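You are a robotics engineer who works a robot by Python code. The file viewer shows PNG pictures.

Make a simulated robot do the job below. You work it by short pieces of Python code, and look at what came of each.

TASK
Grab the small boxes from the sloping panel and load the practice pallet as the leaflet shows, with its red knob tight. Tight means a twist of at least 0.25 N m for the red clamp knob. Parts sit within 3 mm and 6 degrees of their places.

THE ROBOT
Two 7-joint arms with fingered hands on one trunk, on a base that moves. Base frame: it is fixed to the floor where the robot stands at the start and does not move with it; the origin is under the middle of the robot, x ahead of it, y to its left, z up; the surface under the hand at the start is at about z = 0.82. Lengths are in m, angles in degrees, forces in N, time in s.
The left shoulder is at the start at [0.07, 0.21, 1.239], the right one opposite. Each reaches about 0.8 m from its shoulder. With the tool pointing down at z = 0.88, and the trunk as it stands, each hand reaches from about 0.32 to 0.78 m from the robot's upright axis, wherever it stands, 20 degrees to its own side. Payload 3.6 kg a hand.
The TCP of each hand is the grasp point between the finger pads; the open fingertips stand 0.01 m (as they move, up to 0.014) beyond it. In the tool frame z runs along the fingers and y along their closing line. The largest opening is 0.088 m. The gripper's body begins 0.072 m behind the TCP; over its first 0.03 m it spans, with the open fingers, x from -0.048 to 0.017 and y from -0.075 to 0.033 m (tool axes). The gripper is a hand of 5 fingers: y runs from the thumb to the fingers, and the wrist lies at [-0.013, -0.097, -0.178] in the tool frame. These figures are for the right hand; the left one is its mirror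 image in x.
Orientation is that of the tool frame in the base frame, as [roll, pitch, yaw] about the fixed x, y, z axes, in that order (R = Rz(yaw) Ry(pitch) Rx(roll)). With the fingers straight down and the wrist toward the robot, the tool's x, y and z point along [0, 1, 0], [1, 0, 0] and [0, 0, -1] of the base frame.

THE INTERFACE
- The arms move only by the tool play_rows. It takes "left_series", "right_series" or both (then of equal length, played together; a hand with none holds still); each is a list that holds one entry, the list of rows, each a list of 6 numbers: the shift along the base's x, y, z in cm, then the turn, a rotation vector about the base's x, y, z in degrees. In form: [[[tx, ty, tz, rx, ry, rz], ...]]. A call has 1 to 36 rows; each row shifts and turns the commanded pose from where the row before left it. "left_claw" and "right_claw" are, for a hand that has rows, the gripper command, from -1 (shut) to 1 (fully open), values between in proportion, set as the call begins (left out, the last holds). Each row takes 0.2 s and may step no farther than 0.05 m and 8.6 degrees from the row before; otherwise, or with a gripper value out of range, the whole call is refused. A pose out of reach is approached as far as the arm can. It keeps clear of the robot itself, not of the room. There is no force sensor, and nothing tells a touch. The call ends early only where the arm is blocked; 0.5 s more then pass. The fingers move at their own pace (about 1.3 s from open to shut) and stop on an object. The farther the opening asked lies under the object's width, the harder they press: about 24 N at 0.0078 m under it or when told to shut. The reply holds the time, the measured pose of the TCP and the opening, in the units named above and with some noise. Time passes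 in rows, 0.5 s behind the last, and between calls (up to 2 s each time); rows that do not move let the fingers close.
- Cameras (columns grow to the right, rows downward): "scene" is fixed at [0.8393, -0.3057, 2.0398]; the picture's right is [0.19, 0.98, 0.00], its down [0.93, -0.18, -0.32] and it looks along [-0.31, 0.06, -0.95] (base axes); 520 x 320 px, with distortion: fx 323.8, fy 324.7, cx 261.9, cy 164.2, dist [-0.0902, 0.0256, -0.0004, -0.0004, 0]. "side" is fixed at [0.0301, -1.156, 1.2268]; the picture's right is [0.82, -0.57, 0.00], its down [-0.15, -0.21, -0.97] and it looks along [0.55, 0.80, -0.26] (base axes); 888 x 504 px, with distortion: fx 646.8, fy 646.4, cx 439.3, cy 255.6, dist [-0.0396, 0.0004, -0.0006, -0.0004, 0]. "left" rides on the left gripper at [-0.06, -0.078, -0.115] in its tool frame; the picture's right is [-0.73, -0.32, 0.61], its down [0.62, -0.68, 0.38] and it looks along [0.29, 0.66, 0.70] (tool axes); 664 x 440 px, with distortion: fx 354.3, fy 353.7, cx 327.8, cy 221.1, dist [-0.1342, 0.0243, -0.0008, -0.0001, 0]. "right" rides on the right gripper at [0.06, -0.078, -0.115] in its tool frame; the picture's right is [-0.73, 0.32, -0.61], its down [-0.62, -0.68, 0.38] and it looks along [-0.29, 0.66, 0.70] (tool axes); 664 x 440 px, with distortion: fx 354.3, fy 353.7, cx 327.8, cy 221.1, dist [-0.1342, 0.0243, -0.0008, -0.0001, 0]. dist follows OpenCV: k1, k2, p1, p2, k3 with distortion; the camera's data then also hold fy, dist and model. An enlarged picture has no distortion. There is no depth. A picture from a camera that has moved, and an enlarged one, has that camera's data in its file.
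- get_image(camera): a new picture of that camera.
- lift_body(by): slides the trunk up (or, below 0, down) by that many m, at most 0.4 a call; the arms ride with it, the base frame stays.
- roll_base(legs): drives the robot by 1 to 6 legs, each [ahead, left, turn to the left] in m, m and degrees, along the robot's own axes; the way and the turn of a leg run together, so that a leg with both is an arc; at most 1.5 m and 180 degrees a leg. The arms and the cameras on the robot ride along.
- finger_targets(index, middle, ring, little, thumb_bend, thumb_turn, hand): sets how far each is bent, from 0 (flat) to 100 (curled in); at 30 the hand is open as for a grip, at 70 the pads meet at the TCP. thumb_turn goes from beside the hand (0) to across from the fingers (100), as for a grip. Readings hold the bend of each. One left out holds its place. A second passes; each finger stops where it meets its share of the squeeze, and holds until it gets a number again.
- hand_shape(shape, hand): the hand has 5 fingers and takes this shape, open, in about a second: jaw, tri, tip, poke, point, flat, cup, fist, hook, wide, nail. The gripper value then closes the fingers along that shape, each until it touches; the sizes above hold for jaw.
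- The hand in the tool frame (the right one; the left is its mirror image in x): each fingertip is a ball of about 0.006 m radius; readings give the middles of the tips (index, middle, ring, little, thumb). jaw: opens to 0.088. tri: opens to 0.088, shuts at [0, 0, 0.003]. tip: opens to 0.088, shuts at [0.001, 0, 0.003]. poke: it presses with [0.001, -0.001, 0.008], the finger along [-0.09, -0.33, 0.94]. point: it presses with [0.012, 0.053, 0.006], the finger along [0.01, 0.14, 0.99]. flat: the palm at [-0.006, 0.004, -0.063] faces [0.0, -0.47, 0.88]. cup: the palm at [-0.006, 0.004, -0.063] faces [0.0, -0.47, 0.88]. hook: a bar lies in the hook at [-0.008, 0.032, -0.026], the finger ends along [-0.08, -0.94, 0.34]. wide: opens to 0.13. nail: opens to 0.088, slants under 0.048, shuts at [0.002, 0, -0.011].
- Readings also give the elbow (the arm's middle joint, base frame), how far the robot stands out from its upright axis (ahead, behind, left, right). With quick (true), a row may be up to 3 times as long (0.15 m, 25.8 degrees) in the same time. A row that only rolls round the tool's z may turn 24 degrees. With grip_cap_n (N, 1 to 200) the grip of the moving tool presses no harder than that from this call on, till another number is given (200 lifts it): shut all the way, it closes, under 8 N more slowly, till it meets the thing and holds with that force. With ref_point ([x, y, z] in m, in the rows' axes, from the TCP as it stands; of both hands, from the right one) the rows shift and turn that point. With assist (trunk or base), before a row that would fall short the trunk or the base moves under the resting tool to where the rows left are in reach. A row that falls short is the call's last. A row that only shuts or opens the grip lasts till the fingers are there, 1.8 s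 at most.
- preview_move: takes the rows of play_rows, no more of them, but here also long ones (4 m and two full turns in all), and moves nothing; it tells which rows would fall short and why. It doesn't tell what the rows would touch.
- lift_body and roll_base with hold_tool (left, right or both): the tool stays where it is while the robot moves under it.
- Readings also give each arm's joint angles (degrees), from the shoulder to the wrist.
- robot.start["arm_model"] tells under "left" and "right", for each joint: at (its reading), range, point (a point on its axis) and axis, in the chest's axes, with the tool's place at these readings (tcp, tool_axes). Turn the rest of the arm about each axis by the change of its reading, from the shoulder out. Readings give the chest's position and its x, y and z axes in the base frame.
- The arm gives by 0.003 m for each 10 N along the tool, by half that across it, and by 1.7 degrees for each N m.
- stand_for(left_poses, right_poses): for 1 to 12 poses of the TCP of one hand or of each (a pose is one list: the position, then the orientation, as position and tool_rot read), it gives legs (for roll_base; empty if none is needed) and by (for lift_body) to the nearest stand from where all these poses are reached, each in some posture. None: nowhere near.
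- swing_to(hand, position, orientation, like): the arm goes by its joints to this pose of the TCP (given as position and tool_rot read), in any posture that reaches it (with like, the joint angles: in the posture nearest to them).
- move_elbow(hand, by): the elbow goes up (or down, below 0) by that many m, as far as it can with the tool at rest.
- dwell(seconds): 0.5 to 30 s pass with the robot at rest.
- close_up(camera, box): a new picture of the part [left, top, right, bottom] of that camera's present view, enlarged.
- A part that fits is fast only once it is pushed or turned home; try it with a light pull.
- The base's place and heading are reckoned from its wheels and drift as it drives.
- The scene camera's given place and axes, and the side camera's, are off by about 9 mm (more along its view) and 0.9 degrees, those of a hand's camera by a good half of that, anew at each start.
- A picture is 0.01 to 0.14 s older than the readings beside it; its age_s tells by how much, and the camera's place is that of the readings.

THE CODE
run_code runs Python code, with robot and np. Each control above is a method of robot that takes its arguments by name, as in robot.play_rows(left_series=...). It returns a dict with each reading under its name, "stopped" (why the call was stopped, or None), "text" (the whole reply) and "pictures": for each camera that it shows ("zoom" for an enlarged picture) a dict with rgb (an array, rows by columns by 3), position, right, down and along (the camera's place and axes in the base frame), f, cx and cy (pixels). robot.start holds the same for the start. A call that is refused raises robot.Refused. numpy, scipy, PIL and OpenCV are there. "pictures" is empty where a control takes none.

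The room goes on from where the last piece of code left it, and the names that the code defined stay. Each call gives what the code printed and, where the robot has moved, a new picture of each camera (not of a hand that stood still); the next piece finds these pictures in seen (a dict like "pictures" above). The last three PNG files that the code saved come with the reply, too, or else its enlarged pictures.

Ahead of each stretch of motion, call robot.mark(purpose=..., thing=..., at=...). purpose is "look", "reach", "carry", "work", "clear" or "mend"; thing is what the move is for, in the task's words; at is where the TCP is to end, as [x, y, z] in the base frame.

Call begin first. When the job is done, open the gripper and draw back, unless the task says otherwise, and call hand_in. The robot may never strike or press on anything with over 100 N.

Request:
begin()

```text
The code runs in /workdir/runs/start0.
time: 0.0
left_position: [0.5403, 0.1022, 1.2227]
left_tool_rot: [-179.9, -0.1, 90.0]
left_width: 0.0876
left_shape: jaw
left_bend: [30.0, 30.0, 30.0, 30.0, 30.0, 97.0]
left_fingertips: [[-0.0047, 0.0487, 0.0022], [0.0091, 0.0498, 0.003], [0.0229, 0.0499, -0.0001], [0.036, 0.0482, -0.0157], [-0.001, -0.0503, 0.0008]]
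left_joint angles: [118.2, 36.9, -95.9, 103.8, 80.3, -80.9, 68.0]
left_elbow: [0.305, 0.3706, 1.3616]
right_position: [0.4348, -0.367, 1.1777]
right_tool_rot: [-179.9, -0.1, 90.0]
right_width: 0.0877
right_shape: jaw
right_bend: [30.0, 30.0, 30.0, 30.0, 30.0, 97.0]
right_fingertips: [[0.0051, 0.0495, 0.0021], [-0.0093, 0.0499, 0.0027], [-0.0233, 0.0499, 0.0005], [-0.036, 0.0486, -0.0158], [0.0002, -0.05, 0.0007]]
right_joint angles: [39.6, 88.7, -14.9, 123.5, -97.9, 80.4, -145.7]
right_elbow: [0.0991, -0.5176, 1.2459]
trunk travel left (down, up): [-0.775, 0.165]
robot x, y, heading: [0.0003, 0.001, 0.0]
stands out: [0.604, 0.267, 0.435, 0.584]
chest position: [0.0029, 0.0001, 1.2398]
chest axes: [[1.0, 0.0, -0.0023], [0.0, 1.0, 0.0009], [0.0023, -0.0009, 1.0]]
at 0 s; pictures: scene, right, left, side
```

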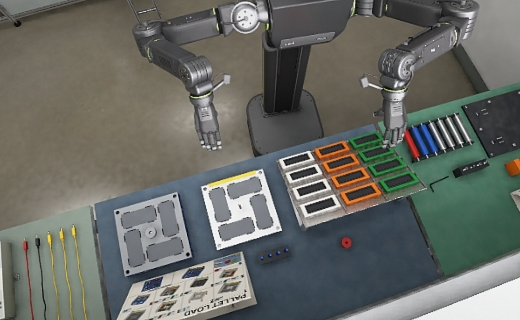

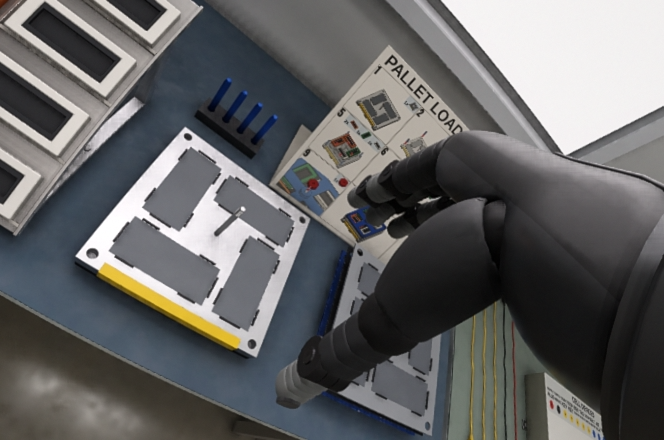

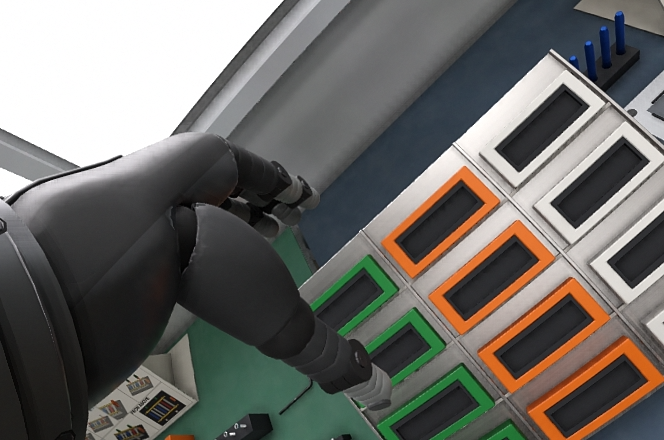

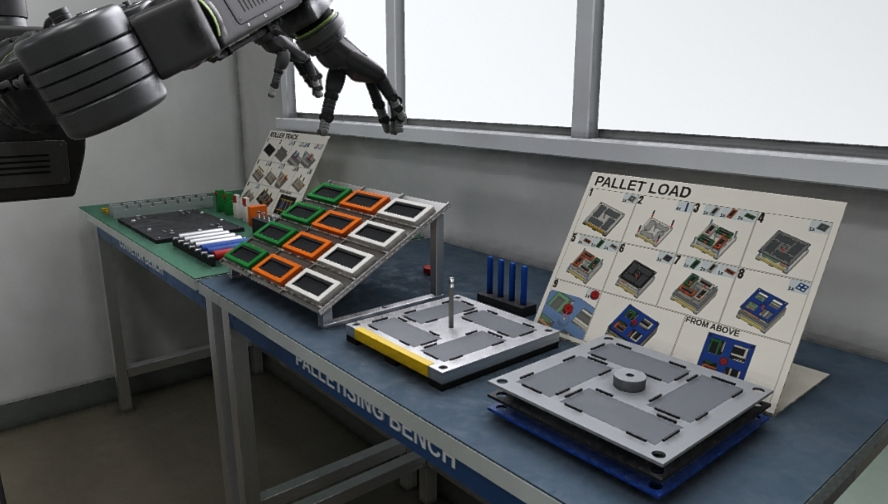

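```python
from PIL import Image
import cv2
def save(p,name):
    Image.fromarray(p['rgb']).save(name)
r=robot.close_up(camera='side',box=[530,160,860,400])
print(r['text'])
p=r['pictures']['zoom']; print(p['rgb'].shape,{k:v for k,v in p.items() if k!='rgb'})
save(p,'leaf.png')
print(robot.start.keys())
print(robot.start['arm_model'])
```

```text
2.06 times; it has an f, cx and cy of its own
(505, 888, 3) {'position': array([ 0.0301, -1.156 ,  1.2268]), 'right': array([ 0.824 , -0.5666,  0.    ]), 'down': array([-0.1478, -0.2149, -0.9654]), 'along': array([ 0.547 ,  0.7955, -0.2608]), 'f': 1332.6, 'cx': -65.6, 'cy': 200.3, 'age_s': 0.1}
dict_keys(['stopped', 'text', 'time', 'left_position', 'left_tool_rot', 'left_width', 'left_shape', 'left_bend', 'left_fingertips', 'left_joint angles', 'left_elbow', 'right_position', 'right_tool_rot', 'right_width', 'right_shape', 'right_bend', 'right_fingertips', 'right_joint angles', 'right_elbow', 'trunk travel left (down, up)', 'robot x, y, heading', 'stands out', 'chest position', 'chest axes', 'pictures', 'arm_model'])
{'left': {'at': [118.19, 36.9, -95.85, 103.82, 80.33, -80.92, 68.04], 'range': [[-66.0, 170.0], [-23.0, 147.0], [-147.0, 147.0], [2.0, 144.0], [-164.0, 164.0], [-81.0, 81.0], [-172.0, 172.0]], 'point': [[0.0671, 0.1435, 0.0002], [0.0671, 0.2114, 0.0001], [0.1319, 0.2667, 0.035], [0.2998, 0.3726, 0.122], [0.36, 0.2987, 0.1432], [0.4371, 0.1174, 0.1627], [0.4703, 0.1173, 0.1189]], 'axis': [[0.0, -1.0, 0.0009], [-0.4745, 0.0008, 0.8803], [-0.7039, -0.6008, -0.3788], [0.4181, 0.0807, -0.9048], [-0.3895, 0.9158, -0.0983], [-0.7388, -0.3743, -0.5604], [-0.6046, 0.0007, 0.7965]], 'slides': [False, False, False, False, False, False, False], 'tcp': [0.5346, 0.1046, -0.0148], 'tool_axes': [[0.0001, 1.0, -0.0009], [1.0, -0.0001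, 0.0035], [0.0035, -0.0009, -1.0]]}, 'right': {'at': [39.63, 88.73, -14.89, 123.45, -97.94, 80.4, -145.68], 'range': [[-66.0, 170.0], [-23.0, 147.0], [-147.0, 147.0], [2.0, 144.0], [-164.0, 164.0], [-81.0, 81.0], [-172.0, 172.0]], 'point': [[0.0671, -0.1412, 0.0004], [0.0671, -0.2092, 0.0005], [0.0684, -0.3012, -0.001], [0.0979, -0.5157, 0.0078], [0.1826, -0.488, 0.0477], [0.3309, -0.3779, 0.119], [0.3642, -0.3779, 0.0752]], 'axis': [[0.0, -1.0, 0.0009], [-0.7687, -0.0006, -0.6396], [0.0142, -0.9998, -0.0161], [-0.4205, -0.0206, 0.9071], [0.7491, 0.5562, 0.3599], [-0.4489, 0.8257, -0.3417], [0.6053, -0.0004, -0.796]], 'slides': [False, False, False, False, False, False, False], 'tcp': [0.4286, -0.3654, -0.0584], 'tool_axes': [[-0.0001, 1.0, -0.0006], [1.0, 0.0001, 0.0043], [0.0043, -0.0006, -1.0]]}}
at 0 s; pictures: leaf.png
```

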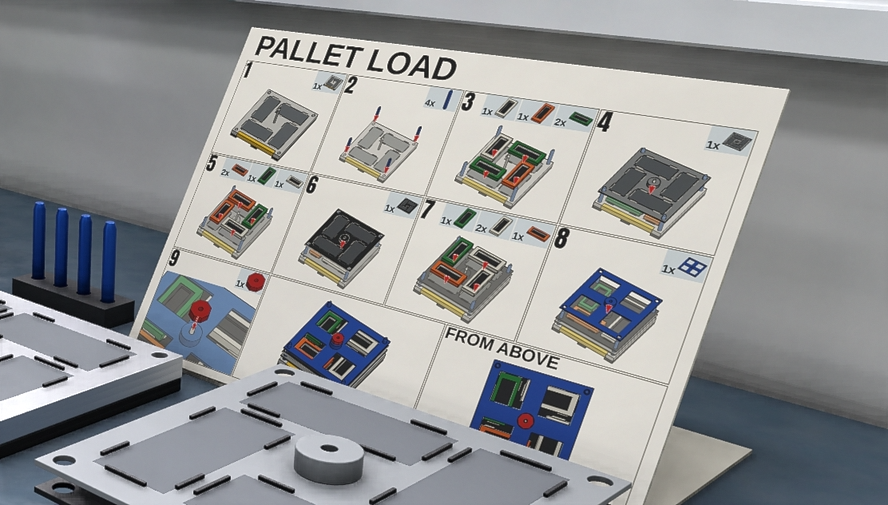

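```python
def zoom(cam,box,name):
    r=robot.close_up(camera=cam,box=box)
    p=r['pictures']['zoom']; save(p,name); print(r['text']); return p
zoom('side',[580,180,700,250],'a.png')
zoom('side',[680,190,830,280],'b.png')
zoom('side',[555,225,685,300],'c.png')
```

```text
7.15 times; it has an f, cx and cy of its own
5.52 times; it has an f, cx and cy of its own
6.69 times; it has an f, cx and cy of its own
at 0 s; pictures: a.png, b.png, c.png
```

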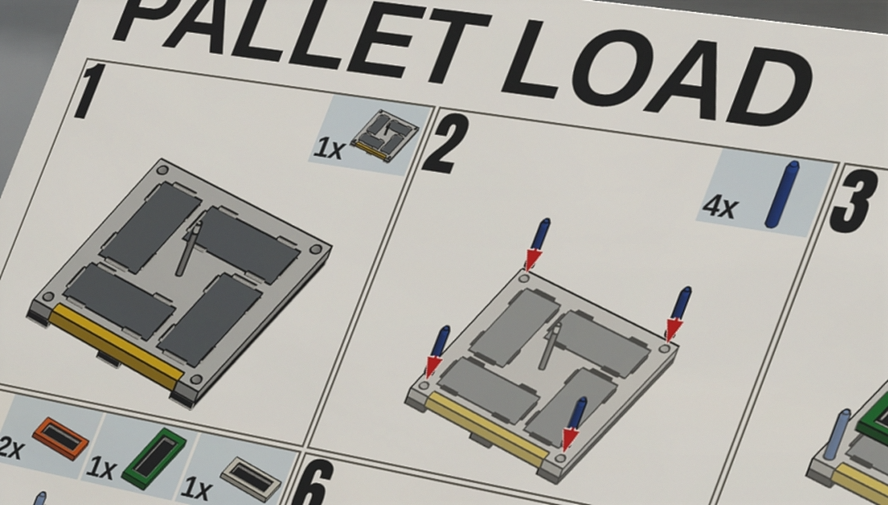

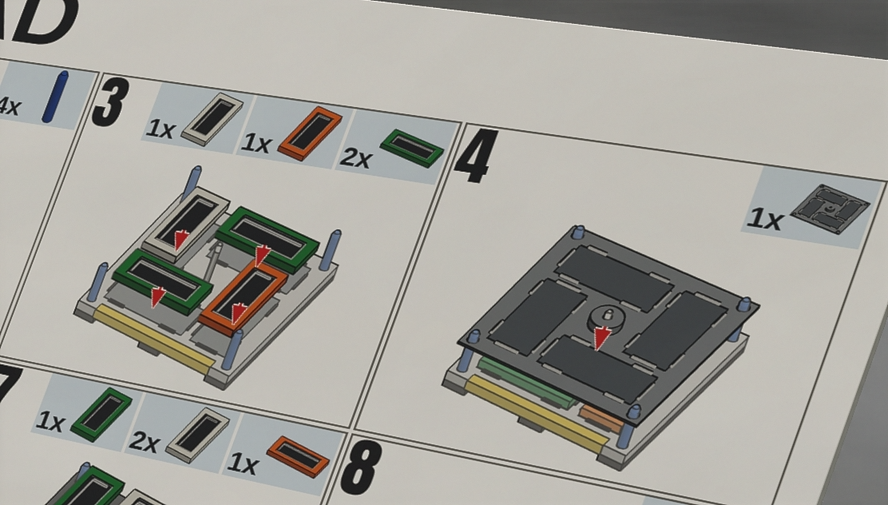

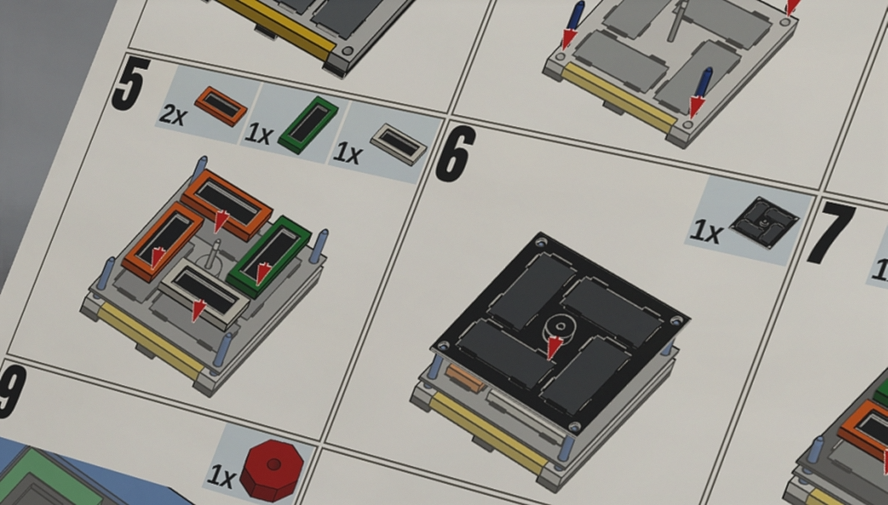

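```python
zoom('side',[660,245,810,330],'a.png')
zoom('side',[535,270,675,350],'b.png')
zoom('side',[660,305,800,385],'c.png')
```

```text
5.75 times; it has an f, cx and cy of its own
6.25 times; it has an f, cx and cy of its own
6.15 times; it has an f, cx and cy of its own
at 0 s; pictures: a.png, b.png, c.png
```

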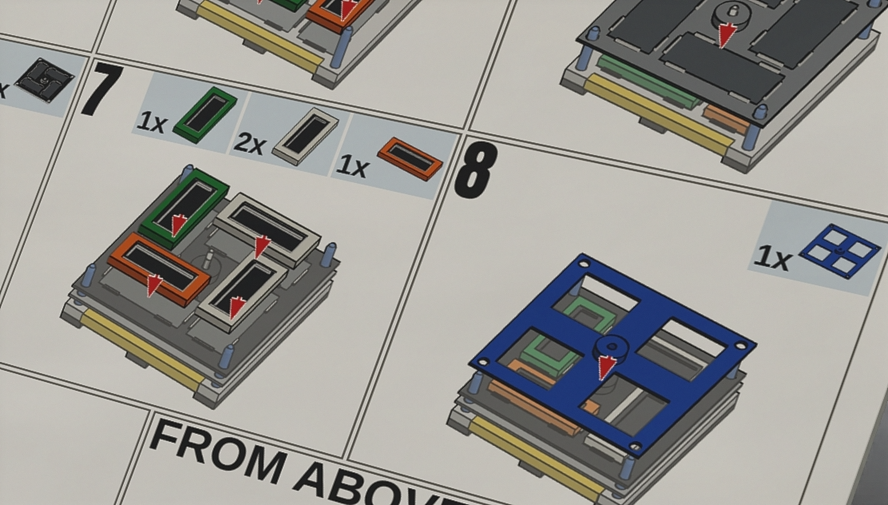

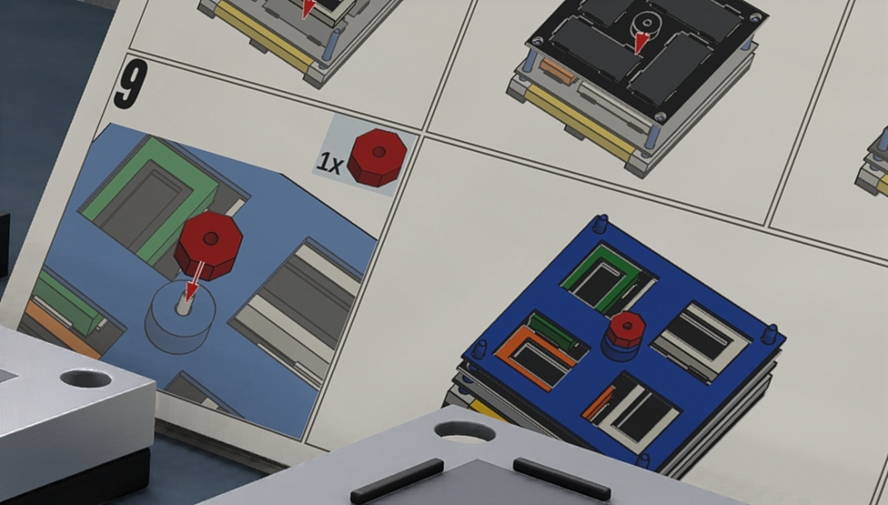

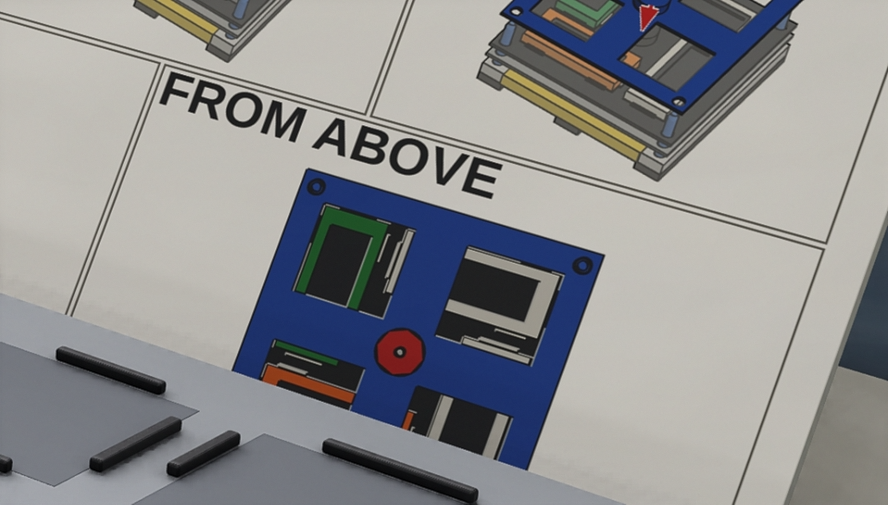

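```python
zoom('side',[330,240,580,400],'a.png')
zoom('side',[470,320,790,504],'b.png')
zoom('side',[210,165,470,335],'c.png')
```

```text
3.14 times; it has an f, cx and cy of its own
2.67 times; it has an f, cx and cy of its own
2.95 times; it has an f, cx and cy of its own
at 0 s; pictures: a.png, b.png, c.png
```

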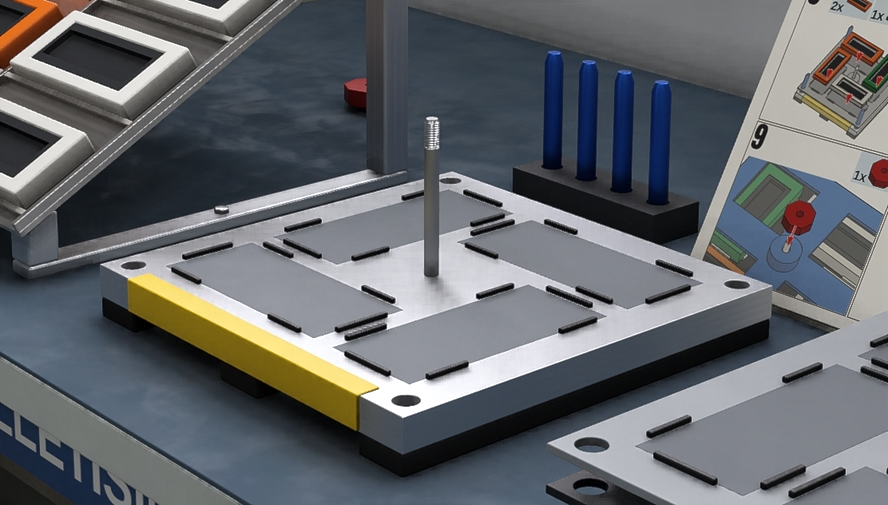

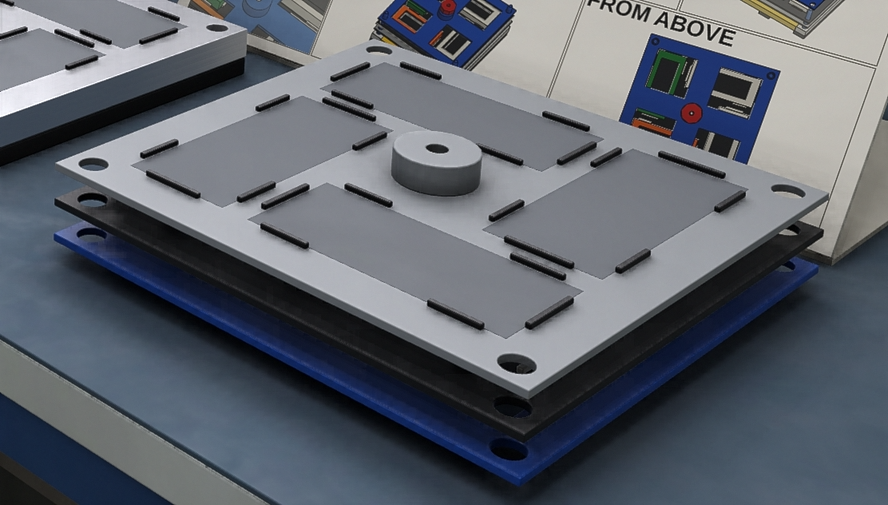

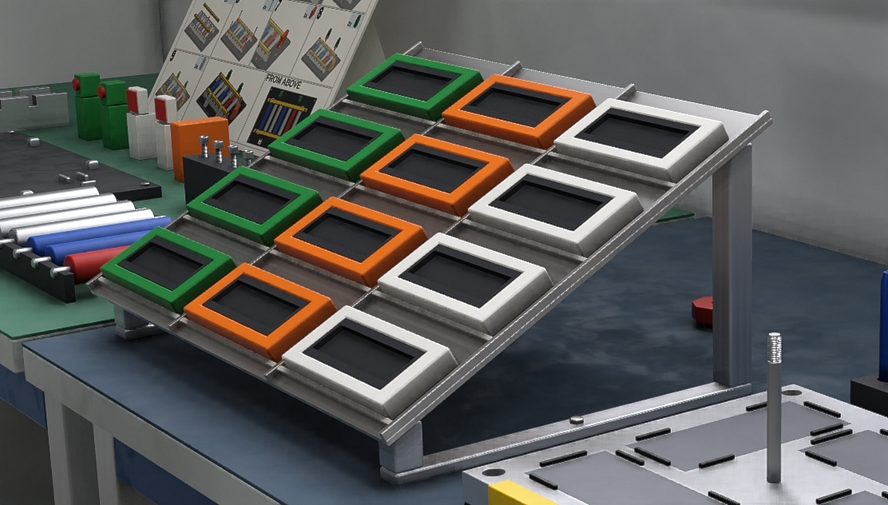

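```python
zoom('scene',[185,160,315,275],'a.png')
zoom('scene',[95,180,215,285],'b.png')
zoom('scene',[265,120,440,260],'c.png')
```

```text
2.76 times; it has an f, cx and cy of its own
2.95 times; it has an f, cx and cy of its own
2.23 times; it has an f, cx and cy of its own
at 0 s; pictures: a.png, b.png, c.png
```

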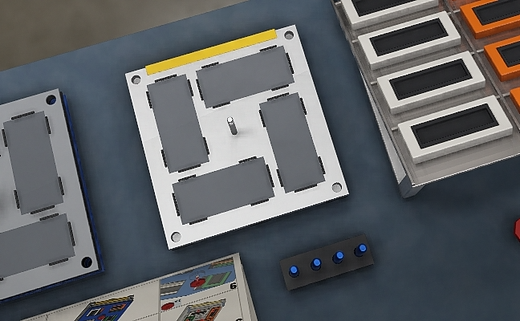

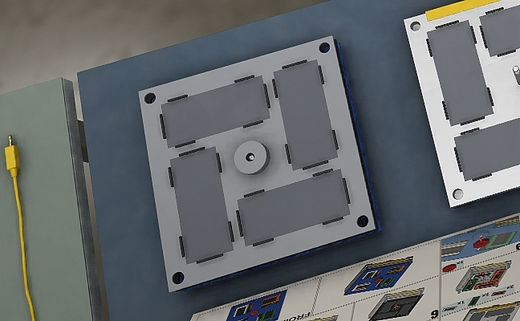

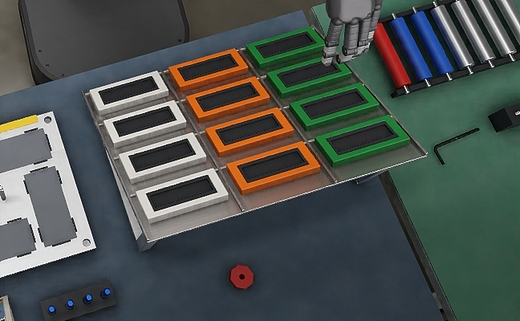

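```python
import time, pickle
from scipy.spatial.transform import Rotation as Rot
from scipy.optimize import least_squares
np.set_printoptions(precision=4,suppress=True,linewidth=160)
for c,p in robot.start['pictures'].items():
    print(c,{k:v for k,v in p.items() if k!='rgb'})
def camR(p): return np.array([p['right'],p['down'],p['along']],float)
def proj(p,X):
    X=np.atleast_2d(np.array(X,float)); Y=(X-p['position'])@camR(p).T
    x=Y[:,0]/Y[:,2]; y=Y[:,1]/Y[:,2]
    if 'dist' in p and p['dist'] is not None:
        k1,k2,p1,p2,k3=p['dist']; r2=x*x+y*y; g=1+k1*r2+k2*r2**2+k3*r2**3
        x,y=x*g+2*p1*x*y+p2*(r2+2*x*x), y*g+p1*(r2+2*y*y)+2*p2*x*y
    return np.stack([p['f']*x+p['cx'],p.get('fy',p['f'])*y+p['cy']],1)
def ray(p,uv):
    uv=np.array(uv,float)
    if 'dist' in p and p['dist'] is not None:
        K=np.array([[p['f'],0,p['cx']],[0,p.get('fy',p['f']),p['cy']],[0,0,1]])
        xy=cv2.undistortPoints(uv.reshape(1,1,2),K,np.array(p['dist'],float)).ravel()
    else: xy=(uv-[p['cx'],p['cy']])/p['f']
    d=camR(p).T@np.array([xy[0],xy[1],1]); return d/np.linalg.norm(d)
def onz(p,uv,z):
    d=ray(p,uv); return p['position']+d*(z-p['position'][2])/d[2]
def tri(obs):
    A=np.zeros((3,3));b=np.zeros(3)
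    for p,uv in obs:
        d=ray(p,uv);M=np.eye(3)-np.outer(d,d);A+=M;b+=M@p['position']
    X=np.linalg.solve(A,b)
    return X,[float(np.linalg.norm(np.cross(X-p['position'],ray(p,uv)))) for p,uv in obs]
S=robot.start['pictures']
pts={'hNL':dict(scene=(259,172.5),side=(362,327),right=(92,254)),
'hNR':dict(scene=(205,188),side=(443,368),right=(252,343)),
'hFR':dict(scene=(219,245),side=(549,331),right=(302,219)),
'hFL':dict(scene=(277,227),side=(457,299),right=(188,137)),
'stud':dict(scene=(239,204),side=(451,278),right=(242,209)),
}
for k,v in pts.items():
    print(k,tri([(S[c],uv) for c,uv in v.items()]))
zoom('right',[60,110,330,370],'a.png')
zoom('right',[170,60,300,170],'b.png')
zoom('left',[300,40,664,440],'c.png')
```

```text
scene {'position': array([ 0.8393, -0.3057,  2.0398]), 'right': array([0.1941, 0.981 , 0.    ]), 'down': array([ 0.9303, -0.1841, -0.3172]), 'along': array([-0.3112,  0.0616, -0.9484]), 'f': 323.8, 'cx': 261.9, 'cy': 164.2, 'fy': 324.7, 'dist': array([-0.0902,  0.0256, -0.0004, -0.0004,  0.    ]), 'model': 'radial', 'age_s': 0.104}
right {'position': array([ 0.3556, -0.3097,  1.2928]), 'right': array([ 0.3235, -0.7257,  0.6073]), 'down': array([-0.6802, -0.6245, -0.3839]), 'along': array([ 0.6578, -0.2889, -0.6956]), 'f': 354.3, 'cx': 327.8, 'cy': 221.1, 'fy': 353.7, 'dist': array([-0.1342,  0.0243, -0.0008, -0.0001,  0.    ]), 'model': 'radial', 'age_s': 0.038}
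left {'position': array([0.4621, 0.0427, 1.3361]), 'right': array([-0.324 , -0.7248, -0.6079]), 'down': array([-0.6819,  0.6244, -0.381 ]), 'along': array([ 0.6558,  0.291 , -0.6966]), 'f': 354.3, 'cx': 327.8, 'cy': 221.1, 'fy': 353.7, 'dist': array([-0.1342,  0.0243, -0.0008, -0.0001,  0.    ]), 'model': 'radial', 'age_s': 0.031}
side {'position': array([ 0.0301, -1.156 ,  1.2268]), 'right': array([ 0.824 , -0.5666,  0.    ]), 'down': array([-0.1478, -0.2149, -0.9654]), 'along': array([ 0.547 ,  0.7955, -0.2608]), 'f': 646.8, 'cx': 439.3, 'cy': 255.6, 'fy': 646.4, 'dist': array([-0.0396,  0.0004, -0.0006, -0.0004,  0.    ]), 'model': 'radial', 'age_s': 0.1}
hNL (array([ 0.489 , -0.2484,  0.8379]), [0.012845654739055934, 0.009797442587322265, 0.007375348586201819])
hNR (array([ 0.5073, -0.4671,  0.8434]), [0.011787799857132337, 0.007020429398617945, 0.01042910055912996])
hFR (array([ 0.7281, -0.4469,  0.8448]), [0.011852672034648187, 0.009757651765282675, 0.011605693858887493])
hFL (array([ 0.7061, -0.2262,  0.843 ]), [0.012019758648437375, 0.01076499983980988, 0.0130541010488033])
stud (array([ 0.609 , -0.3455,  0.9279]), [0.008808146455494492, 0.007194739856362996, 0.009604799388191717])
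1.52 times; it has an f, cx and cy of its own
3.69 times; it has an f, cx and cy of its own
0.92 times; it has an f, cx and cy of its own
at 0 s; pictures: a.png, b.png, c.png
```

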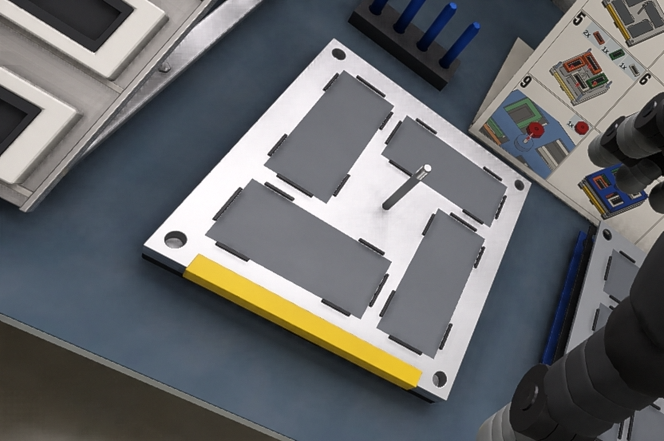

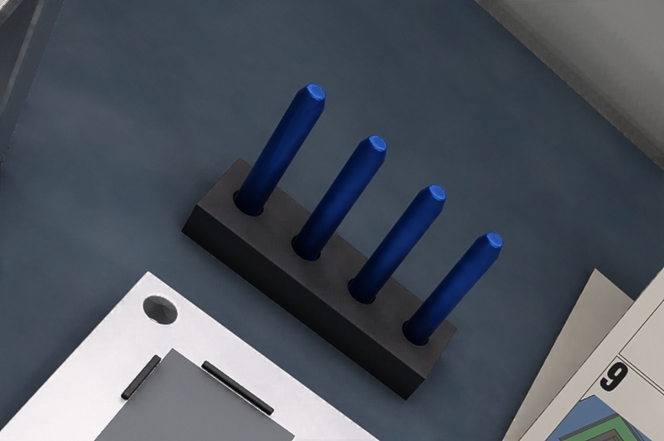

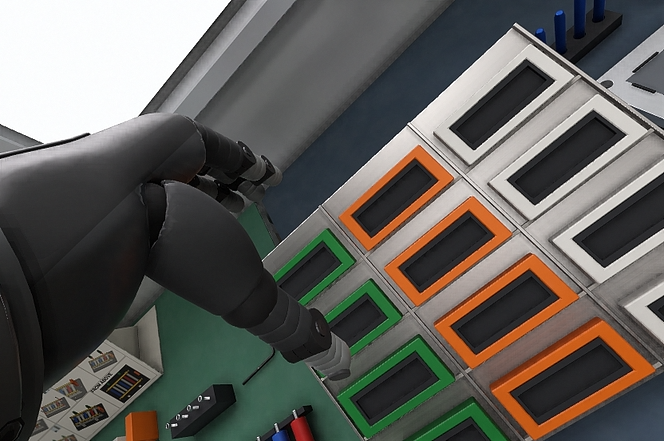

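```python
DIM={'scene':(520,320),'side':(888,504),'left':(664,440),'right':(664,440)}
F0={'scene':323.8,'side':646.8,'left':354.3,'right':354.3}
def mosaic(cam,box,k=4.0):
    W,H=DIM[cam]; tw,th=W/k*0.98,H/k*0.98
    l,t,r_,b=box
    nx=max(1,int(np.ceil((r_-l-tw*0.15)/(tw*0.85)))); ny=max(1,int(np.ceil((b-t-th*0.15)/(th*0.85))))
    xs=np.linspace(l,r_-tw,nx) if nx>1 else [(l+r_-tw)/2]
    ys=np.linspace(t,b-th,ny) if ny>1 else [(t+b-th)/2]
    tiles=[]
    for y in ys:
        for x in xs:
            x=min(max(x,0),W-tw); y=min(max(y,0),H-th)
            tiles.append(robot.close_up(camera=cam,box=[int(x),int(y),int(x+tw),int(y+th)])['pictures']['zoom'])
    f=F0[cam]*k
    x0=min((-0.5-q['cx'])/q['f'] for q in tiles); x1=max((q['rgb'].shape[1]-q['cx'])/q['f'] for q in tiles)
    y0=min((-0.5-q['cy'])/q['f'] for q in tiles); y1=max((q['rgb'].shape[0]-q['cy'])/q['f'] for q in tiles)
    cx,cy=-x0*f,-y0*f; Wm,Hm=int((x1-x0)*f),int((y1-y0)*f)
    acc=np.zeros((Hm,Wm,3),np.float32); ws=np.zeros((Hm,Wm),np.float32)
    for q in tiles:
        s=f/q['f']; M=np.array([[s,0,cx-s*q['cx']],[0,s,cy-s*q['cy']]])
        h,w=q['rgb'].shape[:2]
        wx=np.minimum(np.arange(w),np.arange(w)[::-1]).clip(0,40); wy=np.minimum(np.arange(h),np.arange(h)[::-1]).clip(0,40)
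        wt=np.outer(wy,wx).astype(np.float32)
        im=cv2.warpAffine(q['rgb'].astype(np.float32),M,(Wm,Hm),flags=cv2.INTER_LINEAR,borderMode=cv2.BORDER_REPLICATE)
        wt=cv2.warpAffine(wt,M,(Wm,Hm))
        acc+=im*wt[...,None]; ws+=wt
    out={kk:np.mean([q[kk] for q in tiles],0) for kk in ('position','right','down','along')}
    out.update(rgb=(acc/np.maximum(ws,1e-6)[...,None]).clip(0,255).astype(np.uint8),f=f,cx=cx,cy=cy,cam=cam)
    return out
t0=time.time()
M0={}
M0['scene']=mosaic('scene',[100,60,440,300],5)
print(time.time()-t0,M0['scene']['rgb'].shape)
save(M0['scene'],'a.png')
```

```text
14.979318618774414 (1247, 1777, 3)
at 0 s; pictures: a.png
```

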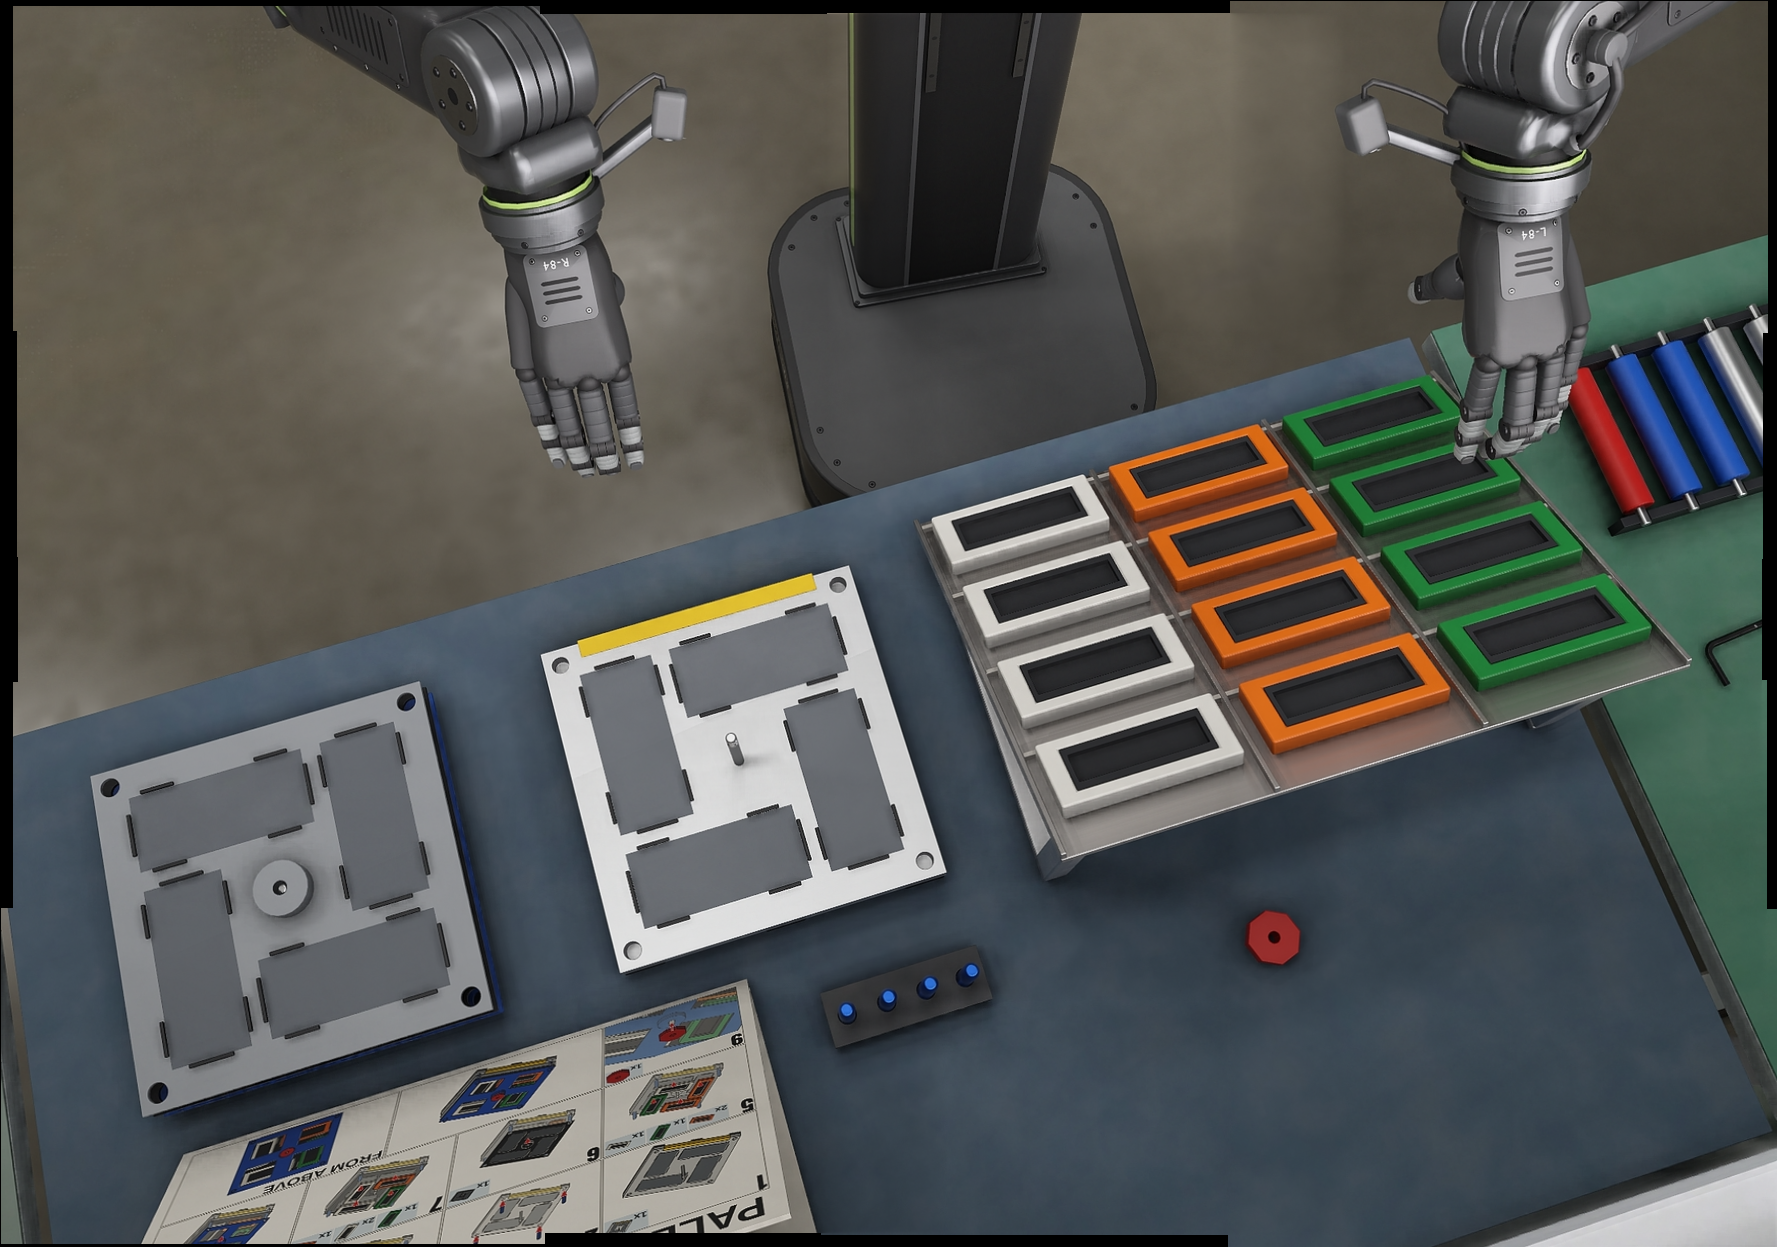

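```python
t0=time.time()
M0['side']=mosaic('side',[215,60,790,504],4)
M0['right']=mosaic('right',[0,0,460,440],3.5)
M0['left']=mosaic('left',[240,0,664,440],3.5)
print(time.time()-t0,[M0[c]['rgb'].shape for c in M0])
save(M0['side'],'a.png');save(M0['right'],'b.png');save(M0['left'],'c.png')
pickle.dump(M0,open('M0.pkl','wb'))
```

```text
53.79075002670288 [(1247, 1777, 3), (1811, 2348, 3), (1839, 1897, 3), (1850, 1761, 3)]
at 0 s; pictures: b.png, c.png
```

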